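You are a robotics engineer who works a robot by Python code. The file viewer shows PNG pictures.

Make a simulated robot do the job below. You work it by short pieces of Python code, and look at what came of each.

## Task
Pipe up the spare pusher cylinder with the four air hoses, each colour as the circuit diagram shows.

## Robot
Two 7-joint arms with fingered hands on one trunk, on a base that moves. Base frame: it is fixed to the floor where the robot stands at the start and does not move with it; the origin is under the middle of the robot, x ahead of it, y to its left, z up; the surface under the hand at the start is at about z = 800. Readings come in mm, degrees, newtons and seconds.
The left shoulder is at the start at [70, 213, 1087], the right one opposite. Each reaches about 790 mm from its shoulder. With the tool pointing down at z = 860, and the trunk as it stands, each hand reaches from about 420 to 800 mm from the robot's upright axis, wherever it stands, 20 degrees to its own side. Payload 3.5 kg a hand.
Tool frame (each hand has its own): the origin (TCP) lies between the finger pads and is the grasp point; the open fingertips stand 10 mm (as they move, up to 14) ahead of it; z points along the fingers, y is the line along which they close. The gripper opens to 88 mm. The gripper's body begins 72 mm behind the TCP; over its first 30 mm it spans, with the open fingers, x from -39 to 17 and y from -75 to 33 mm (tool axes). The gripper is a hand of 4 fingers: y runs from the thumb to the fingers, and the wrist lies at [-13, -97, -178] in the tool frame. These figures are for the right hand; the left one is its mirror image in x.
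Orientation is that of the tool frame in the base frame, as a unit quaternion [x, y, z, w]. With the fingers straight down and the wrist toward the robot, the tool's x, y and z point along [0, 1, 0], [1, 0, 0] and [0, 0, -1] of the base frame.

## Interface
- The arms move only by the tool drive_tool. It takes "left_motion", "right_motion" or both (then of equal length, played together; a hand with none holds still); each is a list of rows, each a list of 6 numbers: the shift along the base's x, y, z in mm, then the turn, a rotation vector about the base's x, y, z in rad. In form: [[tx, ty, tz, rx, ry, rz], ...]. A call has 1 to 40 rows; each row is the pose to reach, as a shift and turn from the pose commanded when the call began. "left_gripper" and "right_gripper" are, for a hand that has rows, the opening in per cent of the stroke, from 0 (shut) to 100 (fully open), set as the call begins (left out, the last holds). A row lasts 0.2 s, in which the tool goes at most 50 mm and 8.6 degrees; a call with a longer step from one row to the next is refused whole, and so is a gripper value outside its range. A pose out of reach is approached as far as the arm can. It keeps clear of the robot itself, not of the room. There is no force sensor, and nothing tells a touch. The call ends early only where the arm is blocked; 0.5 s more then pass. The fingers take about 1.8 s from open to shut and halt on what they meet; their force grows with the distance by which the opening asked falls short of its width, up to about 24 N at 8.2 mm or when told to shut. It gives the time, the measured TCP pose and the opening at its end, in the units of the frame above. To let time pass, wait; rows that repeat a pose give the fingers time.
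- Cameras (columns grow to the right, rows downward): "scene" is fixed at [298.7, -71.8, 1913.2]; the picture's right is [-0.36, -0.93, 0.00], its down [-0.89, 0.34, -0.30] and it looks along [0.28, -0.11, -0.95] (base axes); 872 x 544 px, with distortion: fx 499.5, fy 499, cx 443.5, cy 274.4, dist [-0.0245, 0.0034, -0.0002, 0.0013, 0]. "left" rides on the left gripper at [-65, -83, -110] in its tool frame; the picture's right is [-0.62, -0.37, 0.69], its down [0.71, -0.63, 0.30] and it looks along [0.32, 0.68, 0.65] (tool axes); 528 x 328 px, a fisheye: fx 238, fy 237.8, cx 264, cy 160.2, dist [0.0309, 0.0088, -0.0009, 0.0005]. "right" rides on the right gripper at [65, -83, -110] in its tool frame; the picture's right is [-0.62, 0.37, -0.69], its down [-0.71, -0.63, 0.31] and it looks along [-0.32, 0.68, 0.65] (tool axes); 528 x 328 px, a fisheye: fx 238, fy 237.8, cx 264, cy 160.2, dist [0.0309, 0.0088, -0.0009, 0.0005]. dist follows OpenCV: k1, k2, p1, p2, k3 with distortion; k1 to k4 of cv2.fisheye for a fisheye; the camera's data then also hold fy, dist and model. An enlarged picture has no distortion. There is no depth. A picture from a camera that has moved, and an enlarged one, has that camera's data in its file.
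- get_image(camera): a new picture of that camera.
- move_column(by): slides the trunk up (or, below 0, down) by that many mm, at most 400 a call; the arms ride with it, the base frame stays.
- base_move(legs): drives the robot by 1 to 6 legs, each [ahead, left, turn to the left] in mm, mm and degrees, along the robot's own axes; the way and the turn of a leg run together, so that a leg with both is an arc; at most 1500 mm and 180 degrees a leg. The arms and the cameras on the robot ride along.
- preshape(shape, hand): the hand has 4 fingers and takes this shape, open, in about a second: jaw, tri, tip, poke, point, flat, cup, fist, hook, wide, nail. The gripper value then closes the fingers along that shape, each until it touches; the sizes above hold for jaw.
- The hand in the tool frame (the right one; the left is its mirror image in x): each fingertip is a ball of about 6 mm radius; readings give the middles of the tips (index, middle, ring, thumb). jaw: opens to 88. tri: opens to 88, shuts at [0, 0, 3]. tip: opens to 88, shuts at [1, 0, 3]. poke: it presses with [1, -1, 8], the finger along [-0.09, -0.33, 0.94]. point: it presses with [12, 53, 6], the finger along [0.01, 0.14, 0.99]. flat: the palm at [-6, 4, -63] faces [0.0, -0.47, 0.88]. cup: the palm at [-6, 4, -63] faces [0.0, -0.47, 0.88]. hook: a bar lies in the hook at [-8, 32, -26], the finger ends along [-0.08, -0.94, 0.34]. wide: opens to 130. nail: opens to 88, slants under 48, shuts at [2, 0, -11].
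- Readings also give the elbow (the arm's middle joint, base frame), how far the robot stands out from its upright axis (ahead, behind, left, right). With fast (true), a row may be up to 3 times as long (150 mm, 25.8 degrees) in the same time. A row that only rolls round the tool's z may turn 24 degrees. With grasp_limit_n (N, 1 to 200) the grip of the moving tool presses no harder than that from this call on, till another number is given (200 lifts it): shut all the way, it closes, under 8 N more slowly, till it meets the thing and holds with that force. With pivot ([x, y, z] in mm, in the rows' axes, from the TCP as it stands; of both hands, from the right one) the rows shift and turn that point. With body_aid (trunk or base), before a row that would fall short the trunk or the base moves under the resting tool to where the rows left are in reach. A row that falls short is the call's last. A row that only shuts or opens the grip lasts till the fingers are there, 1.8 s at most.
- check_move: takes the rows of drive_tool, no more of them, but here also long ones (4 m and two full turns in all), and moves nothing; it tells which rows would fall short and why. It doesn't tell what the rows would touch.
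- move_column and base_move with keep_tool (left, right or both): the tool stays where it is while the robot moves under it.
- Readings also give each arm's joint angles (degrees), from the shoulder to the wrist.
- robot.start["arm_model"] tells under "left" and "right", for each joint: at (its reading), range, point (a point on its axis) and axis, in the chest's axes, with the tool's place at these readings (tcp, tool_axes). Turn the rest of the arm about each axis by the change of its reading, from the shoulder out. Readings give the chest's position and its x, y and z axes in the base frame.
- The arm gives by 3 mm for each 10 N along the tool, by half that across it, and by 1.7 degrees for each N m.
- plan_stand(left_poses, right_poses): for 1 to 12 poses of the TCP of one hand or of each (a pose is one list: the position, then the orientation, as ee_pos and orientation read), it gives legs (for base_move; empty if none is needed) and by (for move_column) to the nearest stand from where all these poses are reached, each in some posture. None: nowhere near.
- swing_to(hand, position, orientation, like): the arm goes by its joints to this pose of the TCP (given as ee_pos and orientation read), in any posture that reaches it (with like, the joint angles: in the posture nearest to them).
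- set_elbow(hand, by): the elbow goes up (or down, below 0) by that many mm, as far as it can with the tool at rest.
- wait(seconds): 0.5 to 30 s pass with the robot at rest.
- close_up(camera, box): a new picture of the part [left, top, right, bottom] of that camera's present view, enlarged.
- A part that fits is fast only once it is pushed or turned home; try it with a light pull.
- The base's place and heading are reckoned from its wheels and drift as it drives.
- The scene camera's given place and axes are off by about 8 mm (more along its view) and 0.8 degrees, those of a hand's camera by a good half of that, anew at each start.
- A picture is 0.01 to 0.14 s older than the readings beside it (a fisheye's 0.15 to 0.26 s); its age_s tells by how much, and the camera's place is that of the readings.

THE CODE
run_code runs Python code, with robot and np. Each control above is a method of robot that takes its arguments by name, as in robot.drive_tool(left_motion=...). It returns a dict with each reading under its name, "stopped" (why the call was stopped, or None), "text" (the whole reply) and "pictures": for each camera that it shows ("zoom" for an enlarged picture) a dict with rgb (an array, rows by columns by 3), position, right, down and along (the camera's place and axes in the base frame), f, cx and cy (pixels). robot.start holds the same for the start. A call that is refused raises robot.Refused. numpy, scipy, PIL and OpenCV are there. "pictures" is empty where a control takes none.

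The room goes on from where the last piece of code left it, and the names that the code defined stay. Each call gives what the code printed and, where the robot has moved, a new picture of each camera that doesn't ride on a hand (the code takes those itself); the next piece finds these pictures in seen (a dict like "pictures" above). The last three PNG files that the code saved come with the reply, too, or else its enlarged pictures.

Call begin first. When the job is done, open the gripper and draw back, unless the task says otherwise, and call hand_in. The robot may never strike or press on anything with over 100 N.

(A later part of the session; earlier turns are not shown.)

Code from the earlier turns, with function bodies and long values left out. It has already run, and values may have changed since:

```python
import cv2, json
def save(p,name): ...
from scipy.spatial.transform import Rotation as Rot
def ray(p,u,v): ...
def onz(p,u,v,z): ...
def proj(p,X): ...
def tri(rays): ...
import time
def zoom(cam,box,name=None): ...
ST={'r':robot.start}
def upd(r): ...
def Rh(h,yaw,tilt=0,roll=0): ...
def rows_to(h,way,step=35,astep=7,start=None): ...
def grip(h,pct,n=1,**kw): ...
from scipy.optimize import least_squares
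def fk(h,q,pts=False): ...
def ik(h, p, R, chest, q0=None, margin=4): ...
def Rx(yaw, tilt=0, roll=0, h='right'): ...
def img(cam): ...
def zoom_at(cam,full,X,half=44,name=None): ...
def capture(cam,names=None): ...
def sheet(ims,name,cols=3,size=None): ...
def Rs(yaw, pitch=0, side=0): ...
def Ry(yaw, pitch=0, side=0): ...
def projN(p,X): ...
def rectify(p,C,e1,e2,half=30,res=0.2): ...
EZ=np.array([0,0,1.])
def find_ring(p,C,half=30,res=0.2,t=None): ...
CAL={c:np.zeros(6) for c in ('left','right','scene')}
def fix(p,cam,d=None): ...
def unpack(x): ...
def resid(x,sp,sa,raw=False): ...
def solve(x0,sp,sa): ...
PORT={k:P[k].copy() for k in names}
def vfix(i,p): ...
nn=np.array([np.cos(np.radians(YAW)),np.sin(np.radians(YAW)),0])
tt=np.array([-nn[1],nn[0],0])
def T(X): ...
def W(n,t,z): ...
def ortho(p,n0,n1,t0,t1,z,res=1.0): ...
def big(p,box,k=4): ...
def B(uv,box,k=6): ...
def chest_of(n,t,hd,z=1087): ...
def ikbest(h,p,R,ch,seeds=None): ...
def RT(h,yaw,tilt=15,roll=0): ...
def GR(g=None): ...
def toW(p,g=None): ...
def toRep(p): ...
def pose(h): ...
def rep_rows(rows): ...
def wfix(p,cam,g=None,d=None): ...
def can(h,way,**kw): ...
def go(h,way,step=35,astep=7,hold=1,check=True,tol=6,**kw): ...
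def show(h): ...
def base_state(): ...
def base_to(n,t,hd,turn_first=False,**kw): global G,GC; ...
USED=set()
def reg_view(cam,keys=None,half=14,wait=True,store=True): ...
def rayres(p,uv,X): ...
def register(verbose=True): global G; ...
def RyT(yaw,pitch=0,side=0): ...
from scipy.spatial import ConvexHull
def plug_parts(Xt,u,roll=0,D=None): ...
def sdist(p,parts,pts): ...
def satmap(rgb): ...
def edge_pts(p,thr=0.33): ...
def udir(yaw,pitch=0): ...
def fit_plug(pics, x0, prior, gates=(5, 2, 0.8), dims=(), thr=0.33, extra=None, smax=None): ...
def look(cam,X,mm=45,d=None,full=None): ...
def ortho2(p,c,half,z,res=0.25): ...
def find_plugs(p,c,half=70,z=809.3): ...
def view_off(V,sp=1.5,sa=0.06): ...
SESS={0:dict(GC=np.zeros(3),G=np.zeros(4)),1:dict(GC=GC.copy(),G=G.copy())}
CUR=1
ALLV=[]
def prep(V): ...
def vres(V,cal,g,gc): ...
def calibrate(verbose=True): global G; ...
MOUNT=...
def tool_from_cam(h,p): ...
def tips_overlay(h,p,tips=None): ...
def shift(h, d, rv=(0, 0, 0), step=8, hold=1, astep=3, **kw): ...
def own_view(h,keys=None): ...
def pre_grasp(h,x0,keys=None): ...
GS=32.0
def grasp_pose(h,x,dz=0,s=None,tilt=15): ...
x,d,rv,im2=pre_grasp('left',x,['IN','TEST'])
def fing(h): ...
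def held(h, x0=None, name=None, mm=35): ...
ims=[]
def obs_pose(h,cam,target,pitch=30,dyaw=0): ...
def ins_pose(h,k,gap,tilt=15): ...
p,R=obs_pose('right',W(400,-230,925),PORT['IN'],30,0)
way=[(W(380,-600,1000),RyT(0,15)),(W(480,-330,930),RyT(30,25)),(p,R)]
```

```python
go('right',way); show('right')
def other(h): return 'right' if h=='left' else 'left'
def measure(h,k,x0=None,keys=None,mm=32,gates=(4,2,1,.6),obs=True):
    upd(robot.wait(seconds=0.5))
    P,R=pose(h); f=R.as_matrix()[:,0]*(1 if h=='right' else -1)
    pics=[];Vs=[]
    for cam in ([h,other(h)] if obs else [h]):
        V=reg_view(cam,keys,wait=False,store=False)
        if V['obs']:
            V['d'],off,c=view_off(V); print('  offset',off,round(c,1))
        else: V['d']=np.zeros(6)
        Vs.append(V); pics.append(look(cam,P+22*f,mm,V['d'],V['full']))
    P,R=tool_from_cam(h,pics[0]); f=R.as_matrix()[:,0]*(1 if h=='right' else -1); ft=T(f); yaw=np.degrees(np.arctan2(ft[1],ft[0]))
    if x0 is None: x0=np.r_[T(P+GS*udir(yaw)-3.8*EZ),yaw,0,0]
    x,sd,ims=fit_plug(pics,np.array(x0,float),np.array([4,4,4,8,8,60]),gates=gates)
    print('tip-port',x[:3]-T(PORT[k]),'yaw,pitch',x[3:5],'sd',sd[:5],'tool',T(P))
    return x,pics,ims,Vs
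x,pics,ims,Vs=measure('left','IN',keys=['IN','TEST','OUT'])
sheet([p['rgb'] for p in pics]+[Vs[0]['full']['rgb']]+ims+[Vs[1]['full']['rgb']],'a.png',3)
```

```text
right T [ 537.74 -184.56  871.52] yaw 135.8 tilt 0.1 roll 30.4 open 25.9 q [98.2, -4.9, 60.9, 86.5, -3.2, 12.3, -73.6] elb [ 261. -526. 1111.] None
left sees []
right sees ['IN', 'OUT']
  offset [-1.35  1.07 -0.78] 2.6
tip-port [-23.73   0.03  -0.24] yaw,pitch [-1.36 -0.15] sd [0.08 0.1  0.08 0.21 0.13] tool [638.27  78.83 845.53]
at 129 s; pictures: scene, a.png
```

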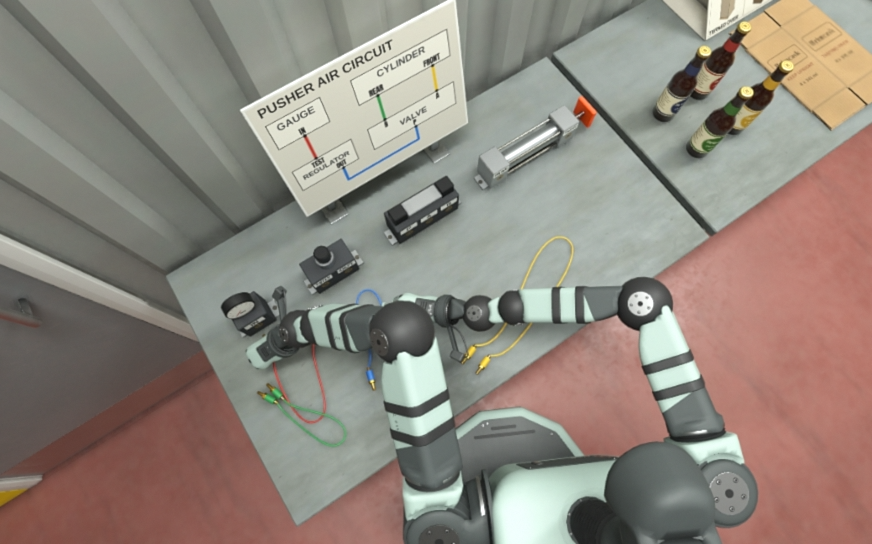

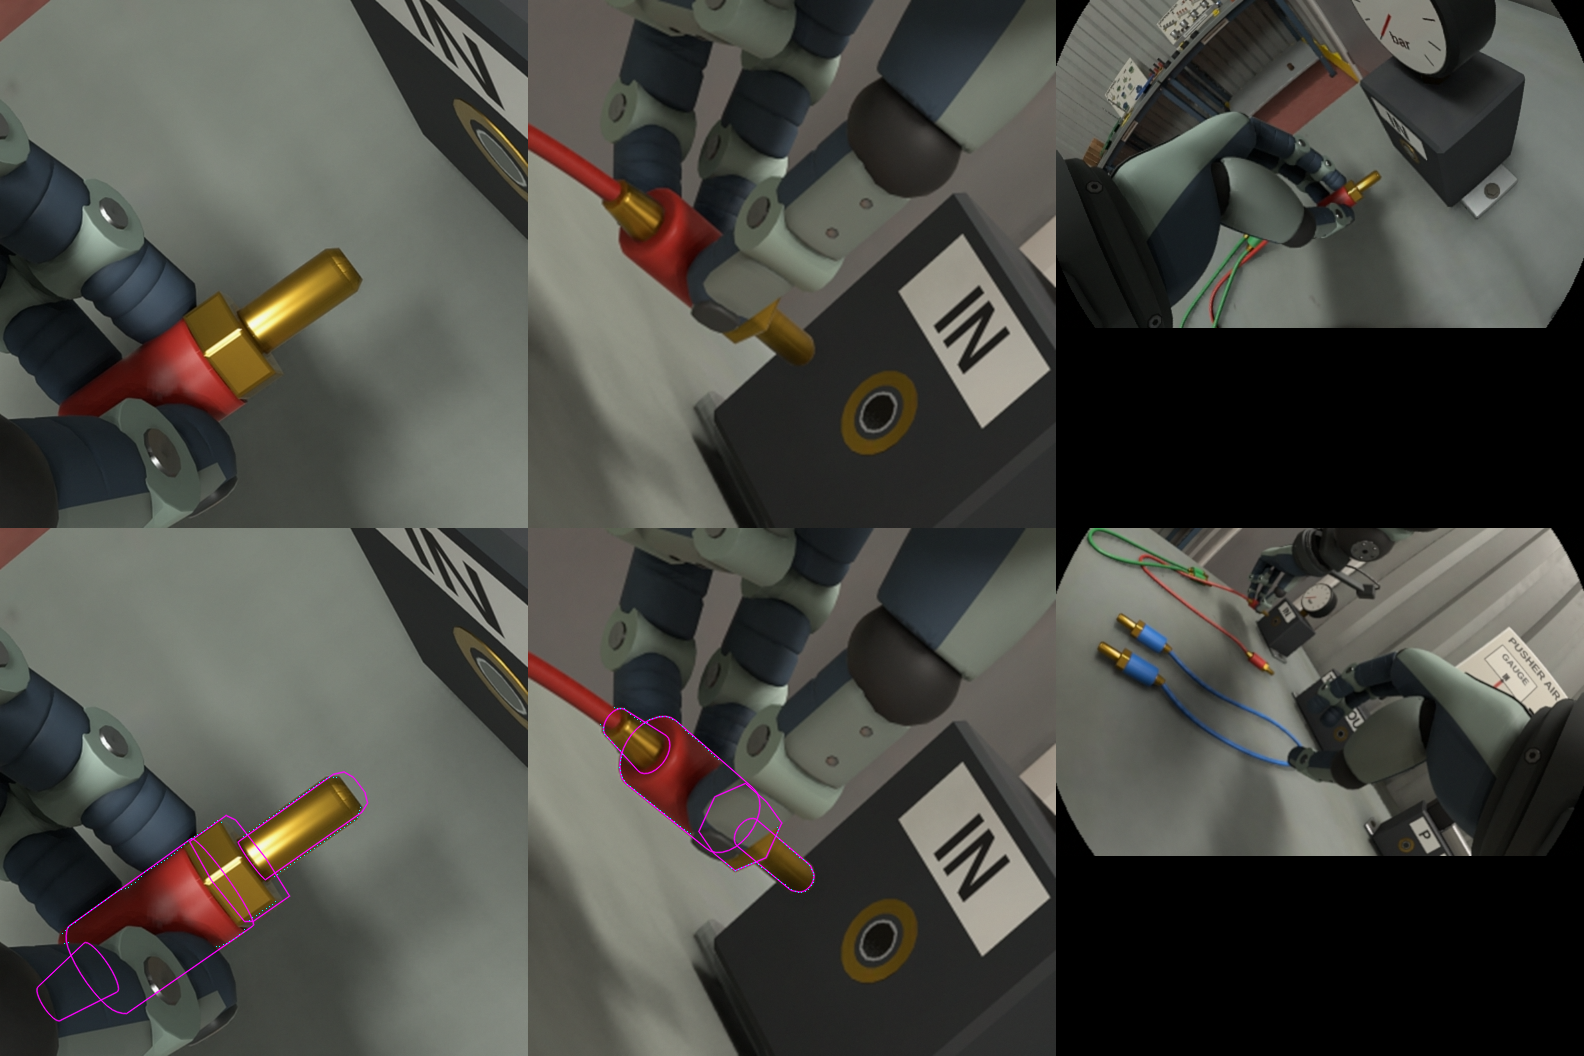

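```python
def reg_view(cam,keys=None,wait=True,store=True,full=None):
    if wait: upd(robot.wait(seconds=0.5))
    f=full or img(cam); fw=wfix(f,cam); V=dict(cam=cam,full=f,obs=[],z={},dbg=[],s=CUR)
    for k in keys or PORT:
        if k in USED: continue
        d=PORT[k]-fw['position']
        if np.linalg.norm(d)>560 or d@nn<0.07*np.linalg.norm(d): continue
        z=zoom_at(cam,fw,PORT[k])
        if z is None: continue
        V['z'][k]=z
        r,o=find_ring(wfix(z,cam),PORT[k],half=22 if d@nn>0.25*np.linalg.norm(d) else 32); V['dbg'].append(o)
        if r is not None: V['obs'].append((k,z,r[0]))
    if store and V['obs']: ALLV.append(V)
    print(cam,'sees',[o[0] for o in V['obs']])
    return V
x,pics,ims,Vs=measure('left','IN',x,keys=['IN','TEST','OUT'])
sheet(ims+Vs[0]['dbg'],'a.png',3)
```

```text
left sees []
right sees ['IN', 'OUT']
  offset [-1.66  0.94 -0.72] 2.9
tip-port [-23.86  -0.05  -0.23] yaw,pitch [-1.38 -0.14] sd [0.08 0.11 0.08 0.21 0.13] tool [638.22  78.96 845.32]
at 130 s; pictures: scene, a.png
```

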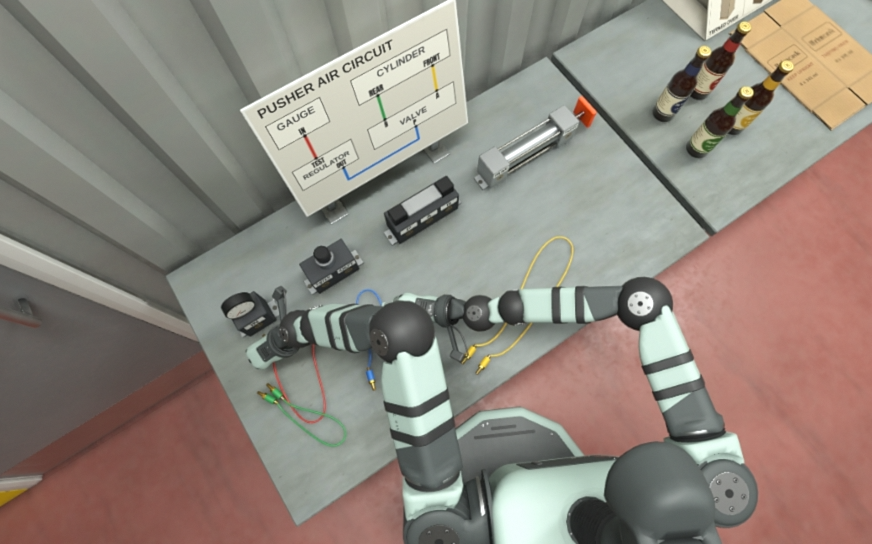

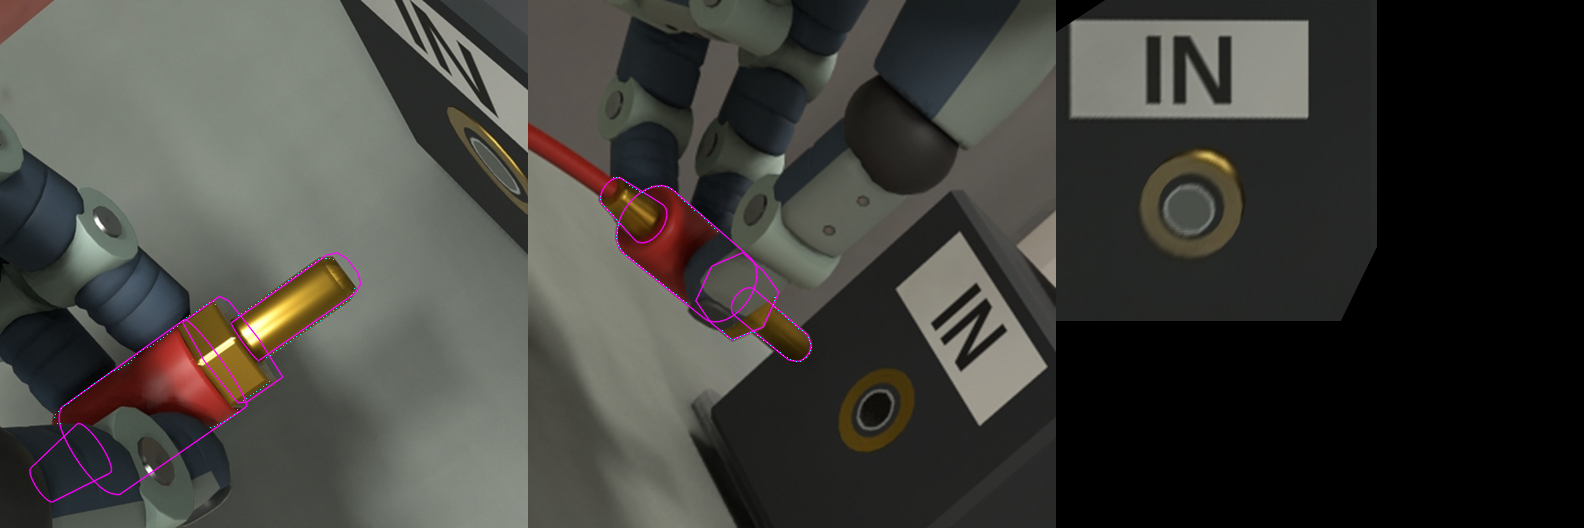

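```python
def find_ring(p,C,half=30,res=0.2):
    im,s=rectify(p,C,-tt,-EZ,half,res); f=cv2.GaussianBlur(im,(0,0),1.2).astype(float)
    y=(f[...,0]-f[...,2])/(f[...,0]+f[...,2]+20); best=None
    for thr in (0.2,0.13,0.09):
        m=((y>thr)&(f[...,1]>0.55*f[...,0])&(f[...,1]<0.97*f[...,0])).astype(np.uint8)
        cs,_=cv2.findContours(m,cv2.RETR_EXTERNAL,cv2.CHAIN_APPROX_NONE)
        for c in cs:
            if len(c)<60: continue
            (x,yy),(a,b),an=cv2.fitEllipse(c); A=cv2.contourArea(c)
            if 16.5<a*res<21 and 16.5<b*res<27 and abs(A/(np.pi*a*b/4)-1)<0.03:
                pts=c[:,0,:]-[x,yy]; Rm=Rot.from_euler('z',an,degrees=True).as_matrix()[:2,:2]; q=pts@Rm
                e=np.std(np.hypot(q[:,0]/(a/2),q[:,1]/(b/2)))
                if e<0.025 and (best is None or e<best[0]-0.003): best=(e,x,yy,a,b,an)
    out=im.copy()
    if best is None: return None,out
    e,x,yy,a,b,an=best
    cv2.ellipse(out,((x,yy),(a,b),an),(0,255,0),1); cv2.circle(out,(int(x),int(yy)),1,(255,0,0),-1)
    X=np.array(C,float)-tt*(s[0]+x*res)-EZ*(s[0]+yy*res)
    return (projN(p,X),a*res,b*res,e),out
x,pics,ims,Vs=measure('left','IN',x,keys=['IN','TEST','OUT'])
im1=ims+Vs[0]['dbg'][:1]
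e=x[:3]-T(PORT['IN'])
shift('left',[12,-e[1],-e[2]],rv=np.radians(-x[3])*EZ*0,step=4)
x[0]+=12
x,pics,ims,Vs=measure('left','IN',x,keys=['IN','TEST','OUT']); fing('left')
sheet(im1+ims+Vs[0]['dbg'][:1],'a.png',3)
```

```text
left sees ['IN']
  offset [1.49 0.4  0.56] 1.2
right sees ['IN', 'OUT']
  offset [-1.64  0.85 -0.67] 2.8
tip-port [-23.37   0.66  -0.57] yaw,pitch [-1.81 -0.07] sd [0.07 0.1  0.08 0.2  0.13] tool [639.69  79.36 845.79]
left sees []
right sees ['OUT']
  offset [-0.55  1.15 -0.94] 1.2
tip-port [-12.79  -2.62   1.14] yaw,pitch [-1.87 -0.13] sd [0.08 0.1  0.08 0.2  0.14] tool [650.    76.14 847.35]
132.3 8.8 [[-7.9, 9.7, 3.4], [8.6, 10.3, 3.4], [21.0, -3.4, -54.4], [1.0, -11.7, 2.1]]
at 132 s; pictures: scene, a.png
```

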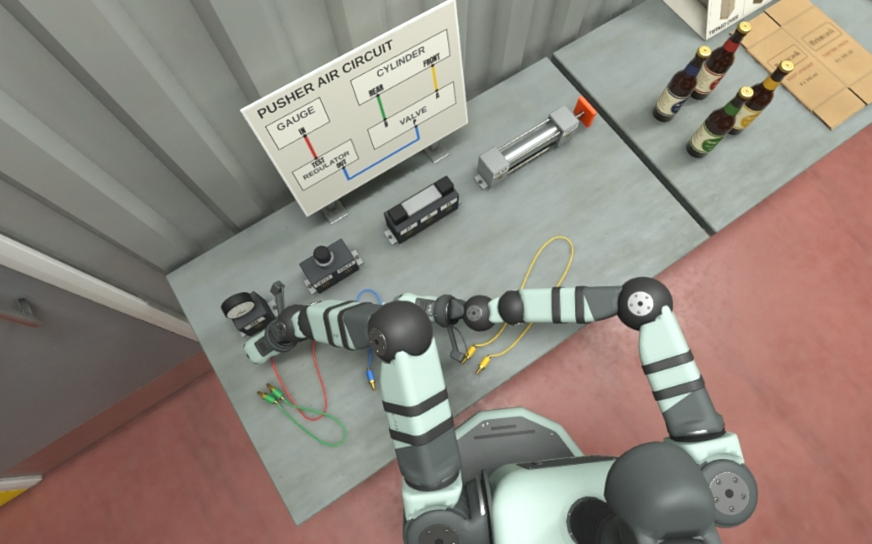

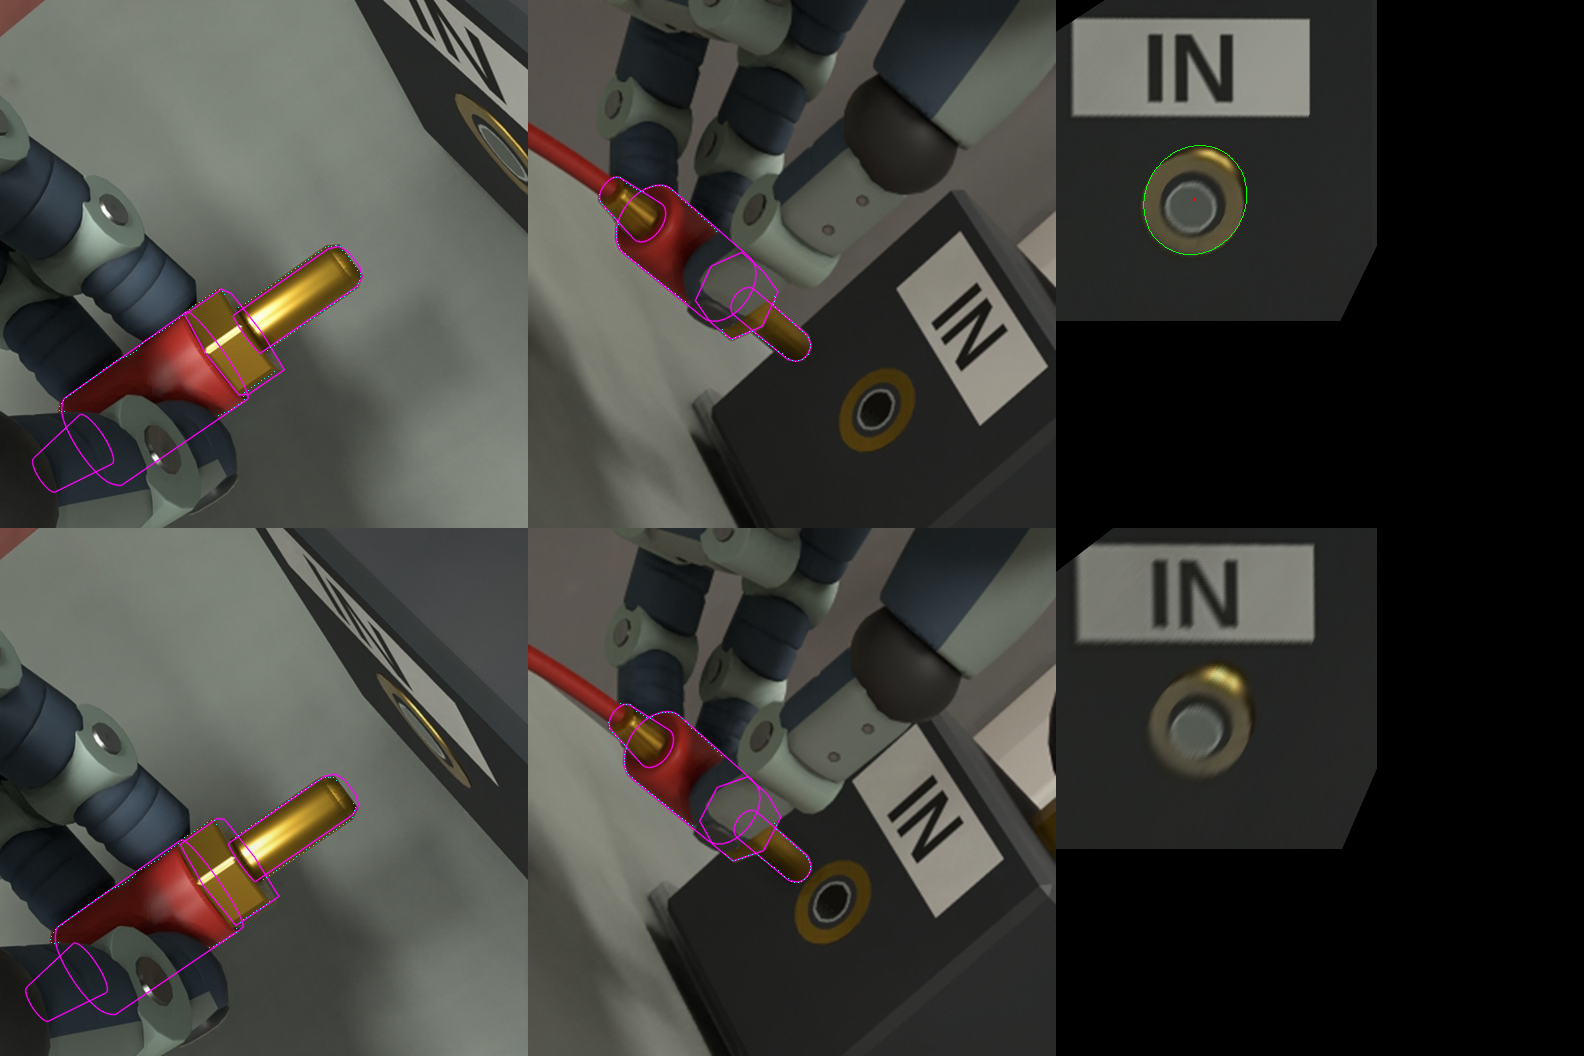

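```python
def sfix(V,z):
    g=SESS[V['s']]['G']; gc=SESS[V['s']]['GC']; q=fix(z,V['cam'],CAL[V['cam']]+V['d']); R=GR(g)
    q['position']=R.apply(q['position']-gc)+gc+g[1:]
    for k in ('right','down','along'): q[k]=R.apply(q[k])
    return q
LAB={k:np.array([696.3,T(PORT[k])[1],T(PORT[k])[2]+25,22.,9.]) for k in PORT}  # n, t, z centre, half w, half h
def label_obs(p,k,search=8,w=2.0,res=0.2):
    n,tc,zc,hw,hh=LAB[k]; C=W(n,tc,zc); half=hw+search+6
    im,s=rectify(p,C,-tt,-EZ,half,res); g=cv2.GaussianBlur(im.astype(np.float32).mean(2),(0,0),1.5)
    valid=cv2.erode((im.sum(2)>0).astype(np.uint8),np.ones((13,13),np.uint8))
    gx=cv2.Sobel(g,cv2.CV_32F,1,0)/8*valid; gy=cv2.Sobel(g,cv2.CV_32F,0,1)/8*valid
    W_,H_=int(round(2*hw/res)),int(round(2*hh/res))
    Tx=np.zeros((H_+1,W_+1),np.float32); Ty=Tx.copy(); Tx[:,0]=1;Tx[:,-1]=-1;Ty[0]=1;Ty[-1]=-1
    sc=cv2.matchTemplate(cv2.GaussianBlur(gx,(0,0),3),Tx,cv2.TM_CCORR)+cv2.matchTemplate(cv2.GaussianBlur(gy,(0,0),3),Ty,cv2.TM_CCORR)
    yy,xx=np.mgrid[:sc.shape[0],:sc.shape[1]]; sc[(abs(s[0]+xx*res+hw)>search)|(abs(s[0]+yy*res+hh)>search)]=-1e9
    y0,x0=np.unravel_index(sc.argmax(),sc.shape); k_=int(w/res); cand=[]
    for e,(G_,sg,pos,lo,L,nseg) in enumerate([(gx,1,x0,y0,H_,4),(gx,-1,x0+W_,y0,H_,4),(gy.T,1,y0,x0,W_,8),(gy.T,-1,y0+H_,x0,W_,8)]):
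        b=np.linspace(lo+8,lo+L-8,nseg+1).astype(int); I_=g if e<2 else g.T
        for a0,a1 in zip(b[:-1],b[1:]):
            if pos-k_-8<0 or pos+k_+9>G_.shape[1]: continue
            pr=sg*G_[a0:a1].mean(0); j=pos-k_+pr[pos-k_:pos+k_+1].argmax()
            if pr[j]<=0.3 or abs(j-pos)==k_: continue
            l=j;r=j
            while l>j-8 and pr[l-1]>0.4*pr[j]: l-=1
            while r<j+8 and pr[r+1]>0.4*pr[j]: r+=1
            wt=pr[l:r+1]-0.4*pr[j]; c=(wt*np.arange(l,r+1)).sum()/wt.sum(); m=(a0+a1-1)/2
            cand.append((e,(c,m) if e<2 else (m,c),I_[a0:a1,j+sg*6].mean(),I_[a0:a1,j-sg*6].mean()))
    out=im.copy(); obs=[]
    if len(cand)>=8:
        mi=np.median([c[2] for c in cand]); mo=np.median([c[3] for c in cand])
        for e,(cx,cy),bi,bo in cand:
            if abs(bi-mi)<0.3*(mi-mo) and abs(bo-mo)<0.35*(mi-mo) and mi-mo>12:
                obs.append((e,projN(p,C-tt*(s[0]+cx*res)-EZ*(s[0]+cy*res)))); cv2.circle(out,(int(round(cx)),int(round(cy))),2,(255,0,0),-1)
    if len({o[0] for o in obs})<3 or len(obs)<10: obs=[]
    return obs,out
def label_res(p,obs,L):
    n,tc,zc,hw,hh=L; A=[W(n,tc+hw,zc),W(n,tc-hw,zc),W(n,tc,zc+hh),W(n,tc,zc-hh)]; Dr=[EZ,EZ,tt,tt]
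    uv=np.array([o[1] for o in obs]); e=[o[0] for o in obs]
    d=((uv[:,:1]-p['cx'])/p['f'])*p['right']+((uv[:,1:]-p['cy'])/p['f'])*p['down']+p['along']
    c=np.cross(d,np.array(Dr)[e]); c/=np.linalg.norm(c,axis=1)[:,None]
    return ((np.array(A)[e]-p['position'])*c).sum(1)
ims=[]
for k in PORT:
    V=[V for V in ALLV if V['cam']=='right' and any(o[0]==k for o in V['obs'])][0]; z=[o[1] for o in V['obs'] if o[0]==k][0]
    im,s=rectify(sfix(V,z),W(696.3,T(PORT[k])[1],T(PORT[k])[2]+15),-tt,-EZ,35,0.2); 
    for v in range(-30,31,10): j=int((v+35)/0.2); im[j,:12]=255; im[:12,j]=255
    ims.append(im)
sheet(ims,'a.png',4)
```

```text
at 132 s; pictures: a.png
```

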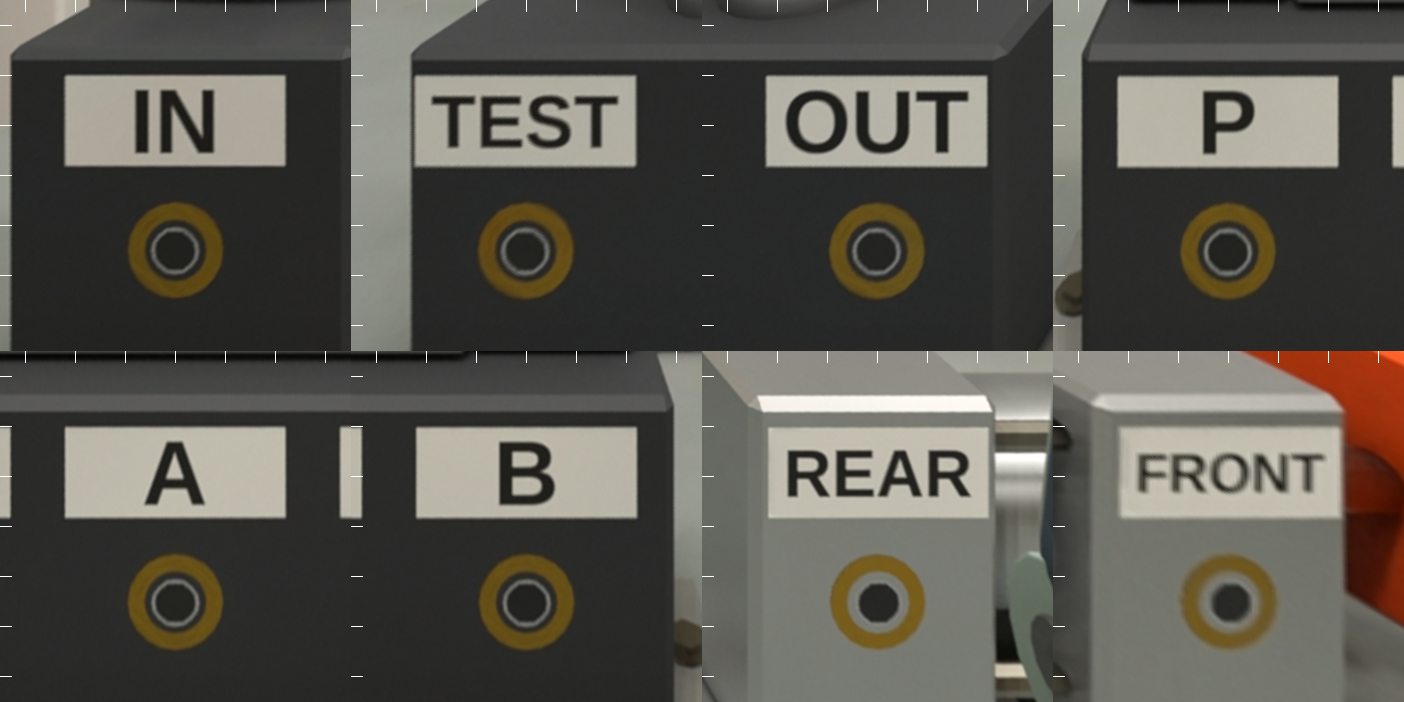

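```python
for k in PORT: LAB[k]=np.array([696.3,T(PORT[k])[1],T(PORT[k])[2]+25.9,22.1,9.1])
LO={k:[] for k in PORT}
for V in ALLV:
    for k,z,uv in V['obs']:
        p=sfix(V,z); o,_=label_obs(p,k,search=3)
        if len(o)>=20: LO[k].append((p,o))
for k in PORT:
    s=least_squares(lambda L:np.concatenate([label_res(p,o,L) for p,o in LO[k]]),LAB[k],loss='soft_l1',f_scale=0.1)
    print(k,len(LO[k]),s.x-np.r_[T(PORT[k]),0,0],np.std(s.fun).round(3)); LAB[k]=s.x
```

```text
IN 7 [-0.24 -0.04 26.06 22.07  9.07] 0.038
TEST 12 [-0.21 -0.01 26.05 22.07  9.07] 0.066
OUT 11 [-0.15  0.01 26.03 22.08  9.08] 0.051
P 11 [-0.16  0.02 26.01 22.06  9.07] 0.038
A 11 [-0.19  0.01 26.03 22.06  9.07] 0.043
B 14 [-0.18  0.01 26.01 22.06  9.08] 0.034
REAR 9 [-0.18 -0.01 25.98 22.03  9.05] 0.027
FRONT 4 [-0.23  0.02 25.99 22.12  9.08] 0.05
at 132 s; pictures: none, as the robot has not moved
```

```python
def locate(cam,keys,verbose=True):
    f=img(cam); fw=wfix(f,cam); V=dict(cam=cam,full=f,obs=[],lab=[],dbg=[],s=CUR)
    for k in keys:
        C=PORT[k]+15*EZ; d=C-fw['position']; dist=np.linalg.norm(d); sn=d@nn/dist
        if dist>600 or sn<0.06: continue
        z=zoom_at(cam,fw,C,float(np.clip(238*42/dist,30,120)))
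        if z is None: continue
        zw=wfix(z,cam)
        o,im=label_obs(zw,k,search=float(np.clip(3.0/sn+2,7,28))); V['dbg'].append(im)
        if o: V['lab'].append((k,z,o))
        if sn>0.3 and k not in USED:
            r,im=find_ring(zw,PORT[k],half=22)
            if r is not None: V['obs'].append((k,z,r[0]))
    def res(d):
        o=[d/[1.5,1.5,1.5,.06,.06,.06]]
        for k,z,uv in V['obs']: o.append(np.array(rayres(wfix(z,cam,None,d),uv,PORT[k]))/0.1)
        for k,z,ob in V['lab']:
            r=label_res(wfix(z,cam,None,d),ob,LAB[k])/0.1; o.append(np.sign(r)*np.sqrt(2*(np.sqrt(1+r*r)-1)))
        return np.concatenate(o)
    s=least_squares(res,np.zeros(6),method='lm',jac=lambda x:np.array([(res(x+1e-3*v)-res(x-1e-3*v))/2e-3 for v in np.eye(6)]).T); V['d']=s.x; V['ok']=bool(V['obs'] or V['lab'])
    if verbose: print(' ',cam,'rings',[o[0] for o in V['obs']],'labels',[(o[0],len(o[2])) for o in V['lab']],'off',T(wfix(f,cam,None,s.x)['position']-fw['position']),'chi',round(2*s.cost,1))
    return V
def measure(h,k,x0=None,keys=None,mm=32,gates=(4,2,1,.6),obs=True,wait=0.5):
    if wait: upd(robot.wait(seconds=wait))
    P,R=pose(h); f=R.as_matrix()[:,0]*(1 if h=='right' else -1)
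    pics=[];Vs=[]
    for cam in ([h,other(h)] if obs else [h]):
        V=locate(cam,keys or [k]); Vs.append(V); pics.append(look(cam,P+25*f,mm,V['d'],V['full']))
    P,R=tool_from_cam(h,pics[0]); f=R.as_matrix()[:,0]*(1 if h=='right' else -1); ft=T(f); yaw=np.degrees(np.arctan2(ft[1],ft[0]))
    if x0 is None: x0=np.r_[T(P+GS*udir(yaw)-3.8*EZ),yaw,0,0]
    x,sd,ims=fit_plug(pics,np.array(x0,float),np.array([4,4,4,8,8,60]),gates=gates)
    print('tip-port',x[:3]-T(PORT[k]),'yaw,pitch',x[3:5],'tool',T(P),'in hand',R.inv().apply(W(*x[:3])-P))
    return x,pics,ims,Vs
x,pics,ims,Vs=measure('left','IN',x,keys=['IN','TEST','OUT'])
sheet(ims+Vs[0]['dbg'][:1]+Vs[1]['dbg'],'a.png',3)
```

```text
left rings [] labels [('IN', 20)] off [0.65 1.14 0.37] chi 1.0
  right rings ['OUT'] labels [('IN', 22)] off [-1.7   0.85 -0.6 ] chi 5.7
tip-port [-12.9   -2.13   1.46] yaw,pitch [-3.34  0.18] tool [650.69  77.37 847.71] in hand [-30.24  -2.68  13.61]
at 133 s; pictures: scene, a.png
```

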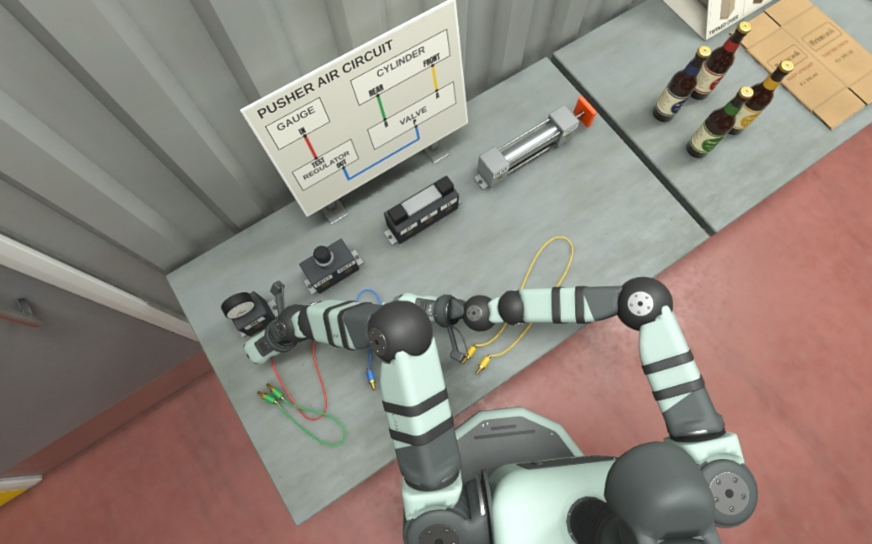

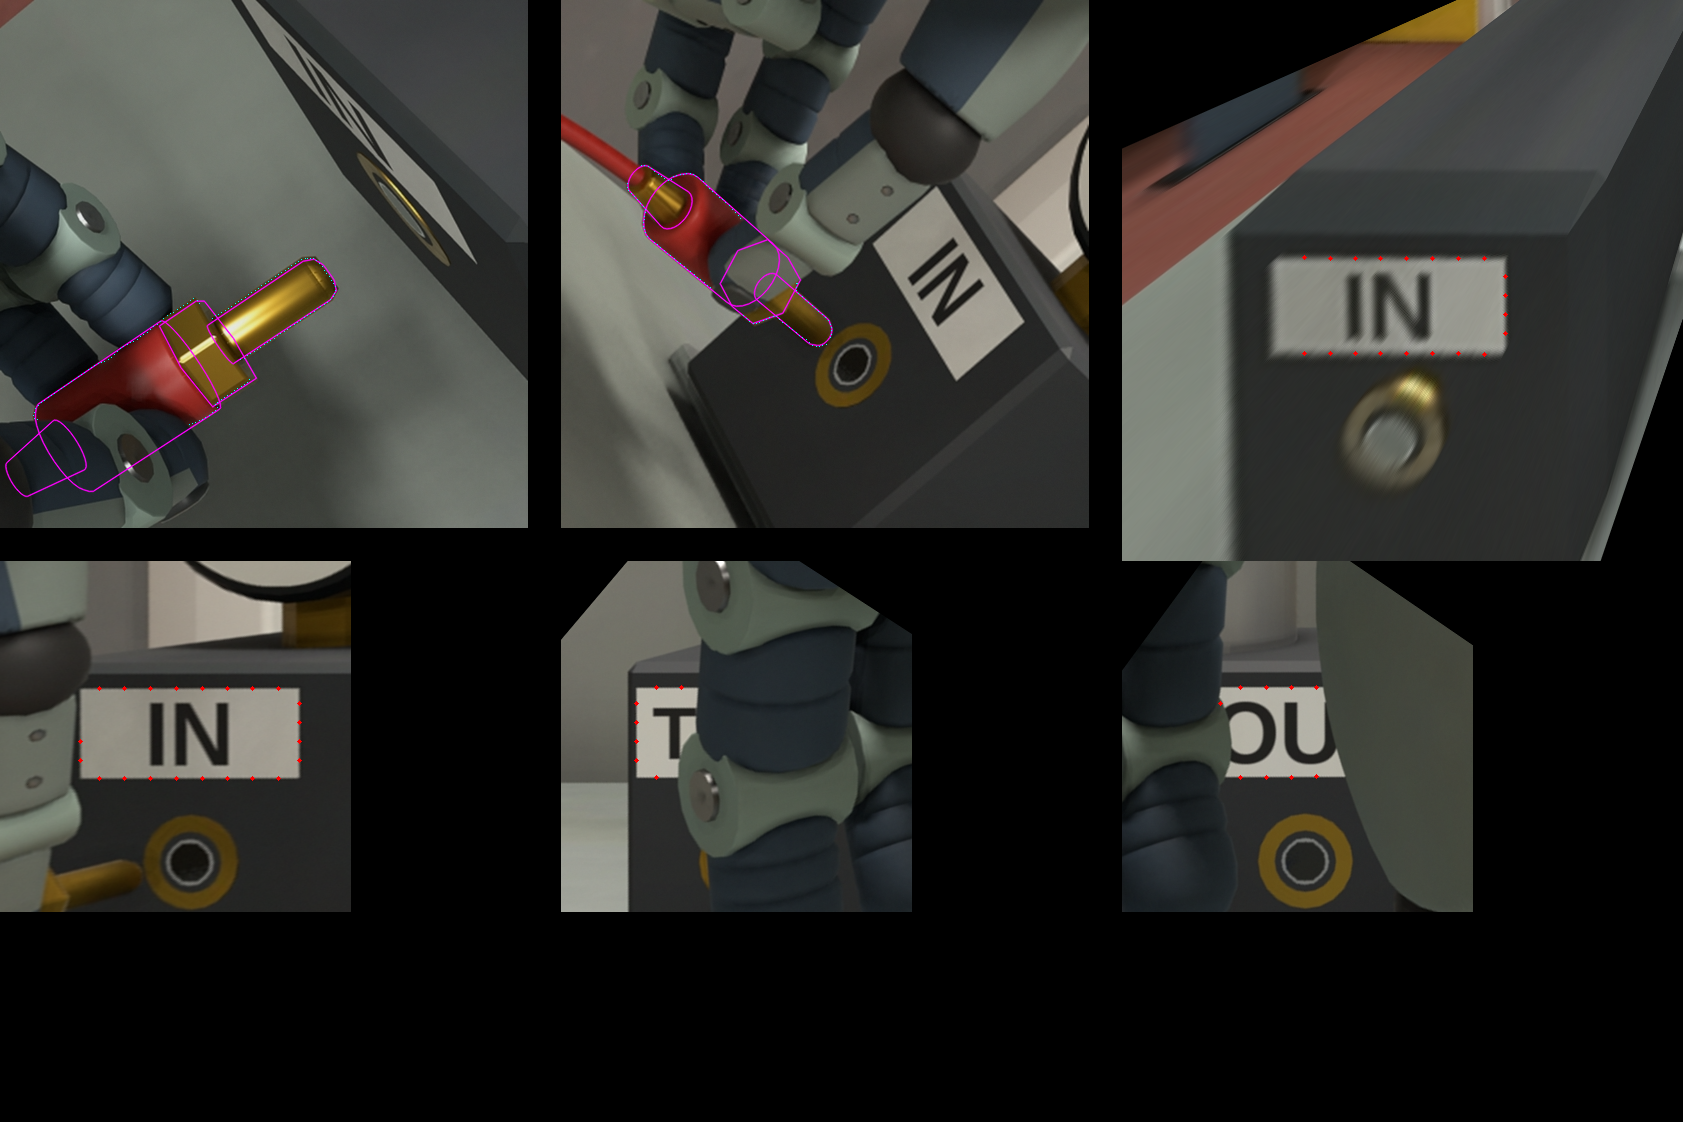

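```python
def dcam(p,dd):
    M=np.c_[p['right'],p['down'],p['along']]; q=dict(p); q['position']=p['position']+M@dd[:3]
    q['right'],q['down'],q['along']=(M@Rot.from_rotvec(np.radians(dd[3:])).as_matrix()).T; return q
def fit_plug(pics,x0,prior,gates=(5,2,0.8),thr=0.33,info=None,smax=None):
    E=[edge_pts(p,thr) for p in pics]; x=np.r_[x0[:6],np.zeros(0 if info is None else 6)].astype(float); x00=x.copy(); X=W(*x0[:3])
    sc=[(X-p['position'])@p['along']/p['f'] for p in pics]
    parts=lambda x:plug_parts(W(*x[:3]),udir(x[3],x[4]),np.radians(x[5]))
    cams_=lambda x:pics if info is None else [dcam(pics[0],x[6:])]+list(pics[1:])
    L=None if info is None else np.linalg.cholesky(info).T
    for gi,g in enumerate(gates):
        sel=[]
        for p,e,s in zip(cams_(x),E,sc):
            if len(e)==0: sel.append(e); continue
            d,i=sdist(p,parts(x),e); m=np.abs(d*s)<g
            if smax is not None: m&=i<=smax
            sel.append(e[m])
        def res(x):
            P=parts(x); o=[]
            for p,e,s in zip(cams_(x),sel,sc):
                if len(e):
                    d=sdist(p,P,e)[0]*s; c=g/4; o.append(np.sign(d)*c*np.sqrt(np.log1p((d/c)**2))/0.15*np.sqrt(min(1,40/len(e))))
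            o.append((x[:6]-x00[:6])/prior)
            if L is not None: o.append(L@x[6:])
            return np.concatenate(o)
        if gi==len(gates)-2:
            rs=[np.sum(res(np.r_[x[:5],x[5]+a,x[6:]])**2)-((x[5]+a-x00[5])/prior[5])**2 for a in range(-30,30,6)]; x[5]+=-30+6*int(np.argmin(rs)); x00[5]=x[5]
        s_=least_squares(res,x,method='trf',jac=lambda x:(lambda r0:np.array([(res(x+1e-2*v)-r0)/1e-2 for v in np.eye(len(x))]).T)(res(x)),max_nfev=15); x=s_.x
    sd=np.sqrt(np.diag(np.linalg.inv(s_.jac.T@s_.jac))); ims=[]
    for p,e in zip(cams_(x),sel):
        im=p['rgb'].copy()
        for P3 in parts(x):
            q=projN(p,P3); h=q[ConvexHull(q).vertices]; cv2.polylines(im,[np.round(h*16).astype(np.int32)],True,(255,0,255),1,cv2.LINE_AA,4)
        for u_,v_ in e[::2]: im[int(round(np.clip(v_,0,im.shape[0]-1))),int(round(np.clip(u_,0,im.shape[1]-1)))]=(0,255,255)
        ims.append(im)
    return (x if info is not None else x[:6]),sd,ims
_loc=locate
def locate(cam,keys,verbose=True):
    V=_loc(cam,keys,verbose)
    def res(d):
        o=[d/[1.5,1.5,1.5,.06,.06,.06]]
        for k,z,uv in V['obs']: o.append(np.array(rayres(wfix(z,cam,None,d),uv,PORT[k]))/0.15)
        for k,z,ob in V['lab']: o.append(label_res(wfix(z,cam,None,d),ob,LAB[k])/0.2)
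        return np.concatenate(o)
    J=np.array([(res(V['d']+1e-3*v)-res(V['d']))/1e-3 for v in np.eye(6)]).T; V['info']=J.T@J
    return V
def measure(h,k,x0=None,keys=None,mm=32,gates=(4,2,1,.6),obs=True,wait=0.5,verbose=True):
    if wait: upd(robot.wait(seconds=wait))
    P,R=pose(h); f=R.as_matrix()[:,0]*(1 if h=='right' else -1)
    pics=[];Vs=[]
    for cam in ([h,other(h)] if obs else [h]):
        V=locate(cam,[k] if cam==h else (keys or [k]),verbose); Vs.append(V); pics.append(look(cam,P+25*f,mm,V['d'],V['full']))
    P,R=tool_from_cam(h,pics[0]); f=R.as_matrix()[:,0]*(1 if h=='right' else -1); ft=T(f); yaw=np.degrees(np.arctan2(ft[1],ft[0]))
    if x0 is None: x0=np.r_[T(P+GS*udir(yaw)-3.8*EZ),yaw,0,0]
    x,sd,ims=fit_plug(pics,np.array(x0,float),np.array([4,4,4,8,8,60]),gates=gates,info=Vs[0]['info'])
    P,R=tool_from_cam(h,dcam(pics[0],x[6:]))
    print('tip-port',x[:3]-T(PORT[k]),'sd',sd[:3],'yaw,pitch',x[3:5],'tool',T(P),'in hand',R.inv().apply(W(*x[:3])-P))
    return x[:6],pics,ims,Vs
t0=time.time()
x,pics,ims,Vs=measure('left','IN',x,keys=['IN','OUT'],wait=0); im1=ims; print(time.time()-t0)
e=x[:3]-T(PORT['IN']); print(ST['r']['left_ee_pos'],ST['r']['left_joint angles'])
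shift('left',[0,-e[1],-e[2]],hold=2); x[1:3]-=e[1:3]
x,pics,ims,Vs=measure('left','IN',x,keys=['IN','OUT']); print(ST['r']['left_ee_pos'],ST['r']['left_joint angles'])
sheet(im1+ims,'a.png',2)
```

```text
left rings [] labels [('IN', 20)] off [0.65 1.14 0.37] chi 1.0
  right rings ['OUT'] labels [('IN', 22)] off [-1.7   0.85 -0.6 ] chi 5.7
tip-port [-12.97  -2.11   1.5 ] sd [0.15 0.23 0.09] yaw,pitch [-2.99  0.18] tool [650.73  77.32 847.4 ] in hand [-30.23  -2.58  13.25]
8.746012926101685
[620.2, 212.8, 845.7] [121.4, 0.9, -43.0, 102.1, 2.8, -16.1, 98.8]
  left rings [] labels [] off [0. 0. 0.] chi 0.0
  right rings ['IN', 'OUT'] labels [('IN', 24)] off [-1.68  0.8  -0.63] chi 5.8
tip-port [-12.9    0.4   -0.15] sd [0.64 0.73 0.21] yaw,pitch [-1.91 -0.05] tool [650.68  80.14 844.64] in hand [-30.64  -2.9   12.22]
[619.8, 216.6, 844.6] [121.1, 1.4, -43.1, 101.8, 2.8, -15.9, 98.7]
at 134 s; pictures: scene, a.png
```

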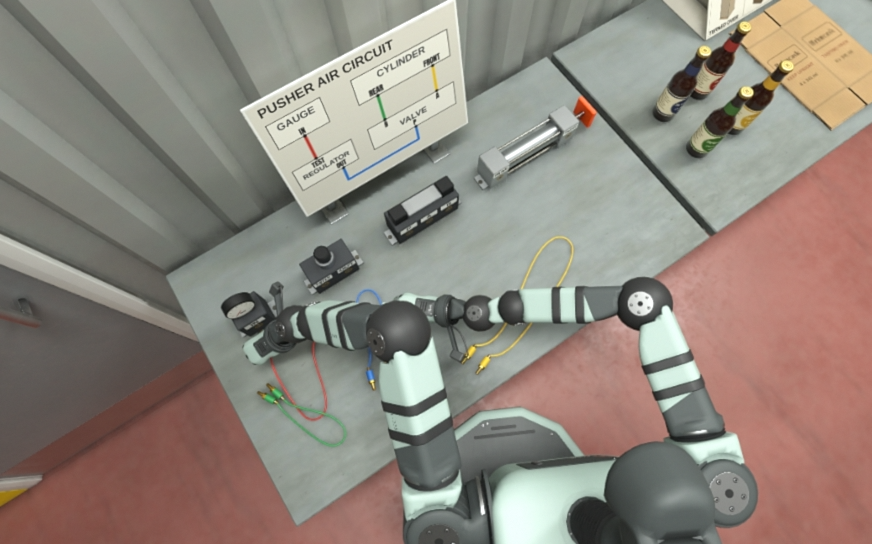

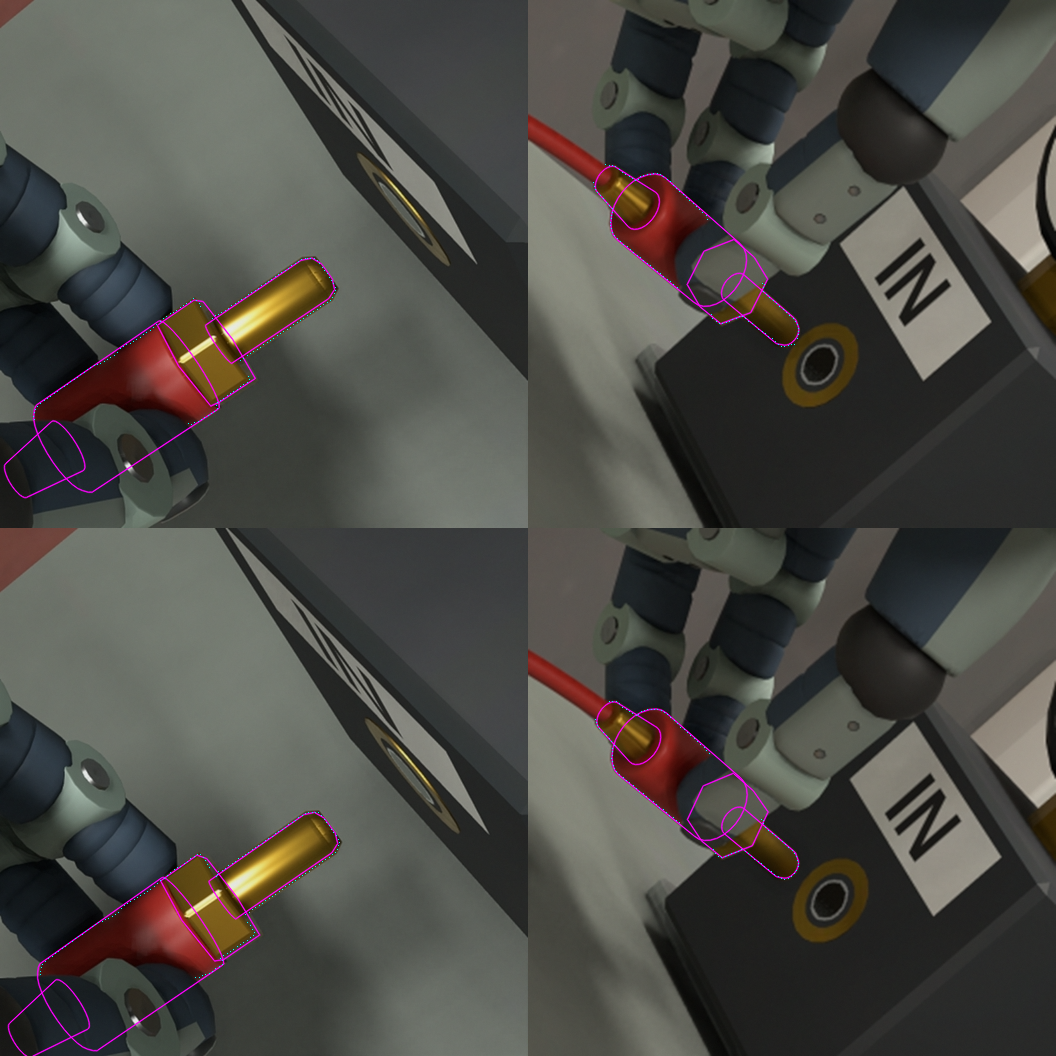

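```python
_lobs=label_obs
def label_obs(p,k,search=8,w=2.0,res=0.2):
    d=PORT[k]-p['position']; sn=d@nn/np.linalg.norm(d)
    if sn>0.3: return _lobs(p,k,search,w,res)
    best=None
    for dn in (0,0.7,-0.7,1.4,-1.4,2.1,-2.1,2.8,-2.8):
        q=dict(p); q['position']=p['position']+dn*nn
        o,im=_lobs(q,k,10,w,res)
        if best is None or len(o)>len(best[0]): best=(o,im)
        if len(o)>=23: break
    return best
def step(h,k,x,dn,corr=1.0,keys=None,**kw):
    e=x[:3]-T(PORT[k]); d=np.array([dn,-corr*e[1],-corr*e[2]])
    shift(h,d,step=3,hold=2); x=x.copy(); x[:3]+=d
    return measure(h,k,x,keys=keys,**kw)
x,pics,ims,Vs=measure('left','IN',x,keys=['IN','OUT'],wait=0)
x,pics,ims,Vs=step('left','IN',x,7,keys=['IN','OUT'])
sheet(ims+Vs[0]['dbg'],'a.png',3)
```

```text
left rings [] labels [('IN', 24)] off [1.98 1.14 1.06] chi 3.0
  right rings ['IN', 'OUT'] labels [('IN', 24)] off [-1.68  0.8  -0.63] chi 5.8
tip-port [-12.19   1.16  -0.36] sd [0.15 0.22 0.09] yaw,pitch [-2.17  0.02] tool [651.33  80.52 845.13] in hand [-30.51  -2.52  12.91]
  left rings [] labels [('IN', 19)] off [ 0.8  -0.59 -0.3 ] chi 0.7
  right rings ['OUT'] labels [('IN', 18)] off [-1.7   0.91 -0.6 ] chi 5.6
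tip-port [-5.93 -0.13  0.21] sd [0.13 0.25 0.1 ] yaw,pitch [-1.72 -0.09] tool [657.66  79.13 845.55] in hand [-30.48  -2.45  12.74]
at 136 s; pictures: scene, a.png
```

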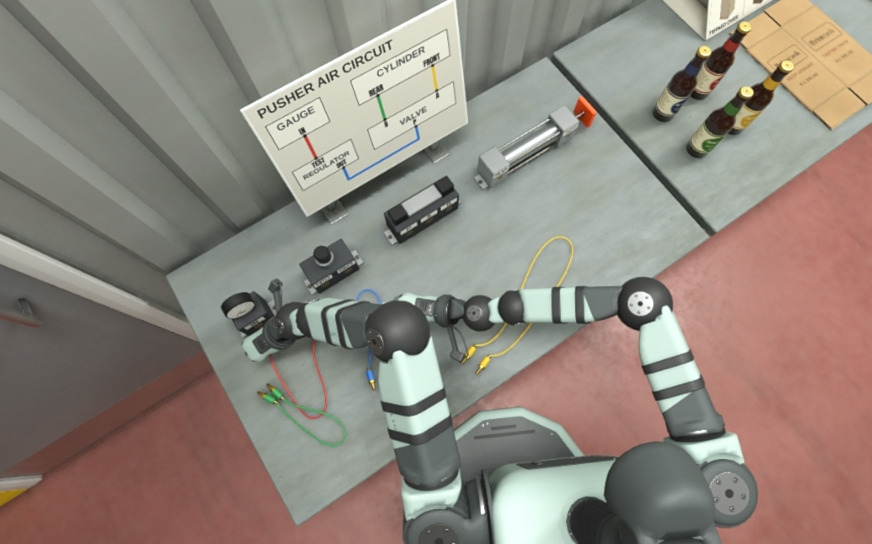

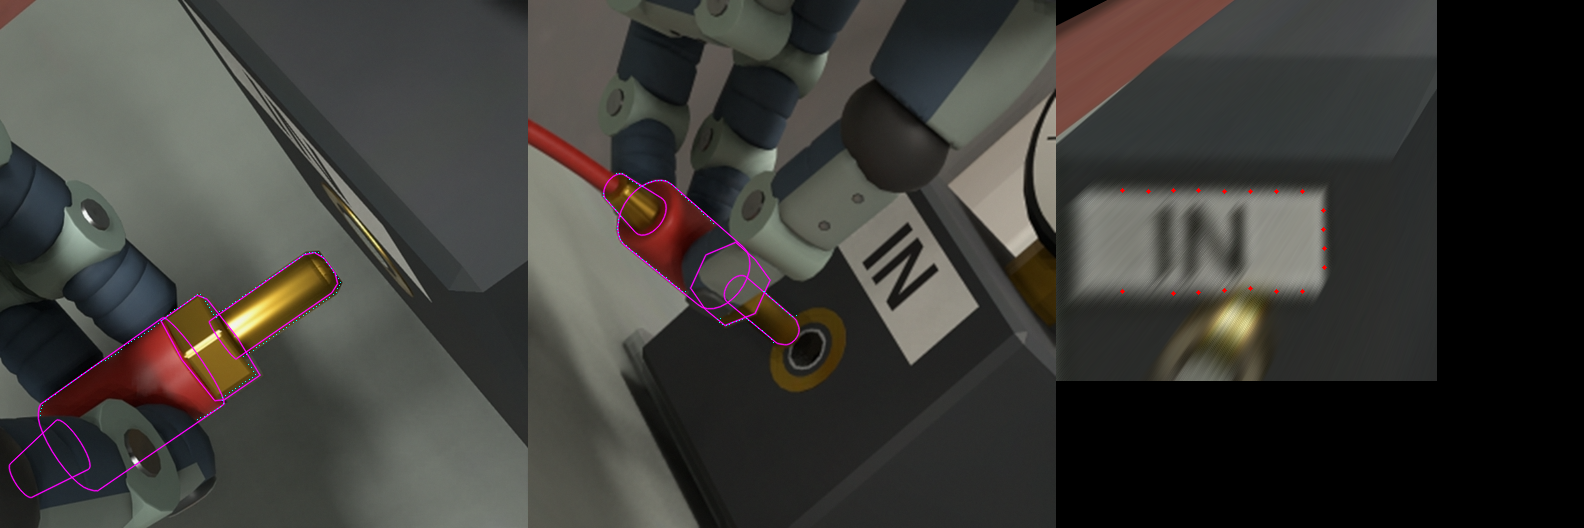

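```python
def peek(h,k,mm=32):
    upd(robot.wait(seconds=0.5)); o=other(h)
    a=look(h,PORT[k]-15*nn,mm); b=look(o,PORT[k]-15*nn,mm)
    r=ST['r']; print(T(pose(h)[0])-T(PORT[k]),r[h+'_opening'],r[h+'_fingertips'])
    return [a['rgb'],b['rgb']]
shift('left',[6,0.1,-0.2],step=2); i1=peek('left','IN')
shift('left',[5,0,0],step=2); i2=peek('left','IN')
sheet(i1+i2,'a.png',2)
```

```text
[-31.68   2.49   4.46] 8.5 [[-7.9, 9.7, 3.4], [8.6, 10.3, 3.4], [21.0, -3.4, -54.4], [0.7, -11.8, 2.4]]
[-27.23   2.73   5.26] 8.7 [[-7.9, 9.7, 3.4], [8.6, 10.3, 3.4], [21.0, -3.4, -54.4], [0.7, -11.8, 2.4]]
at 139 s; pictures: scene, a.png
```

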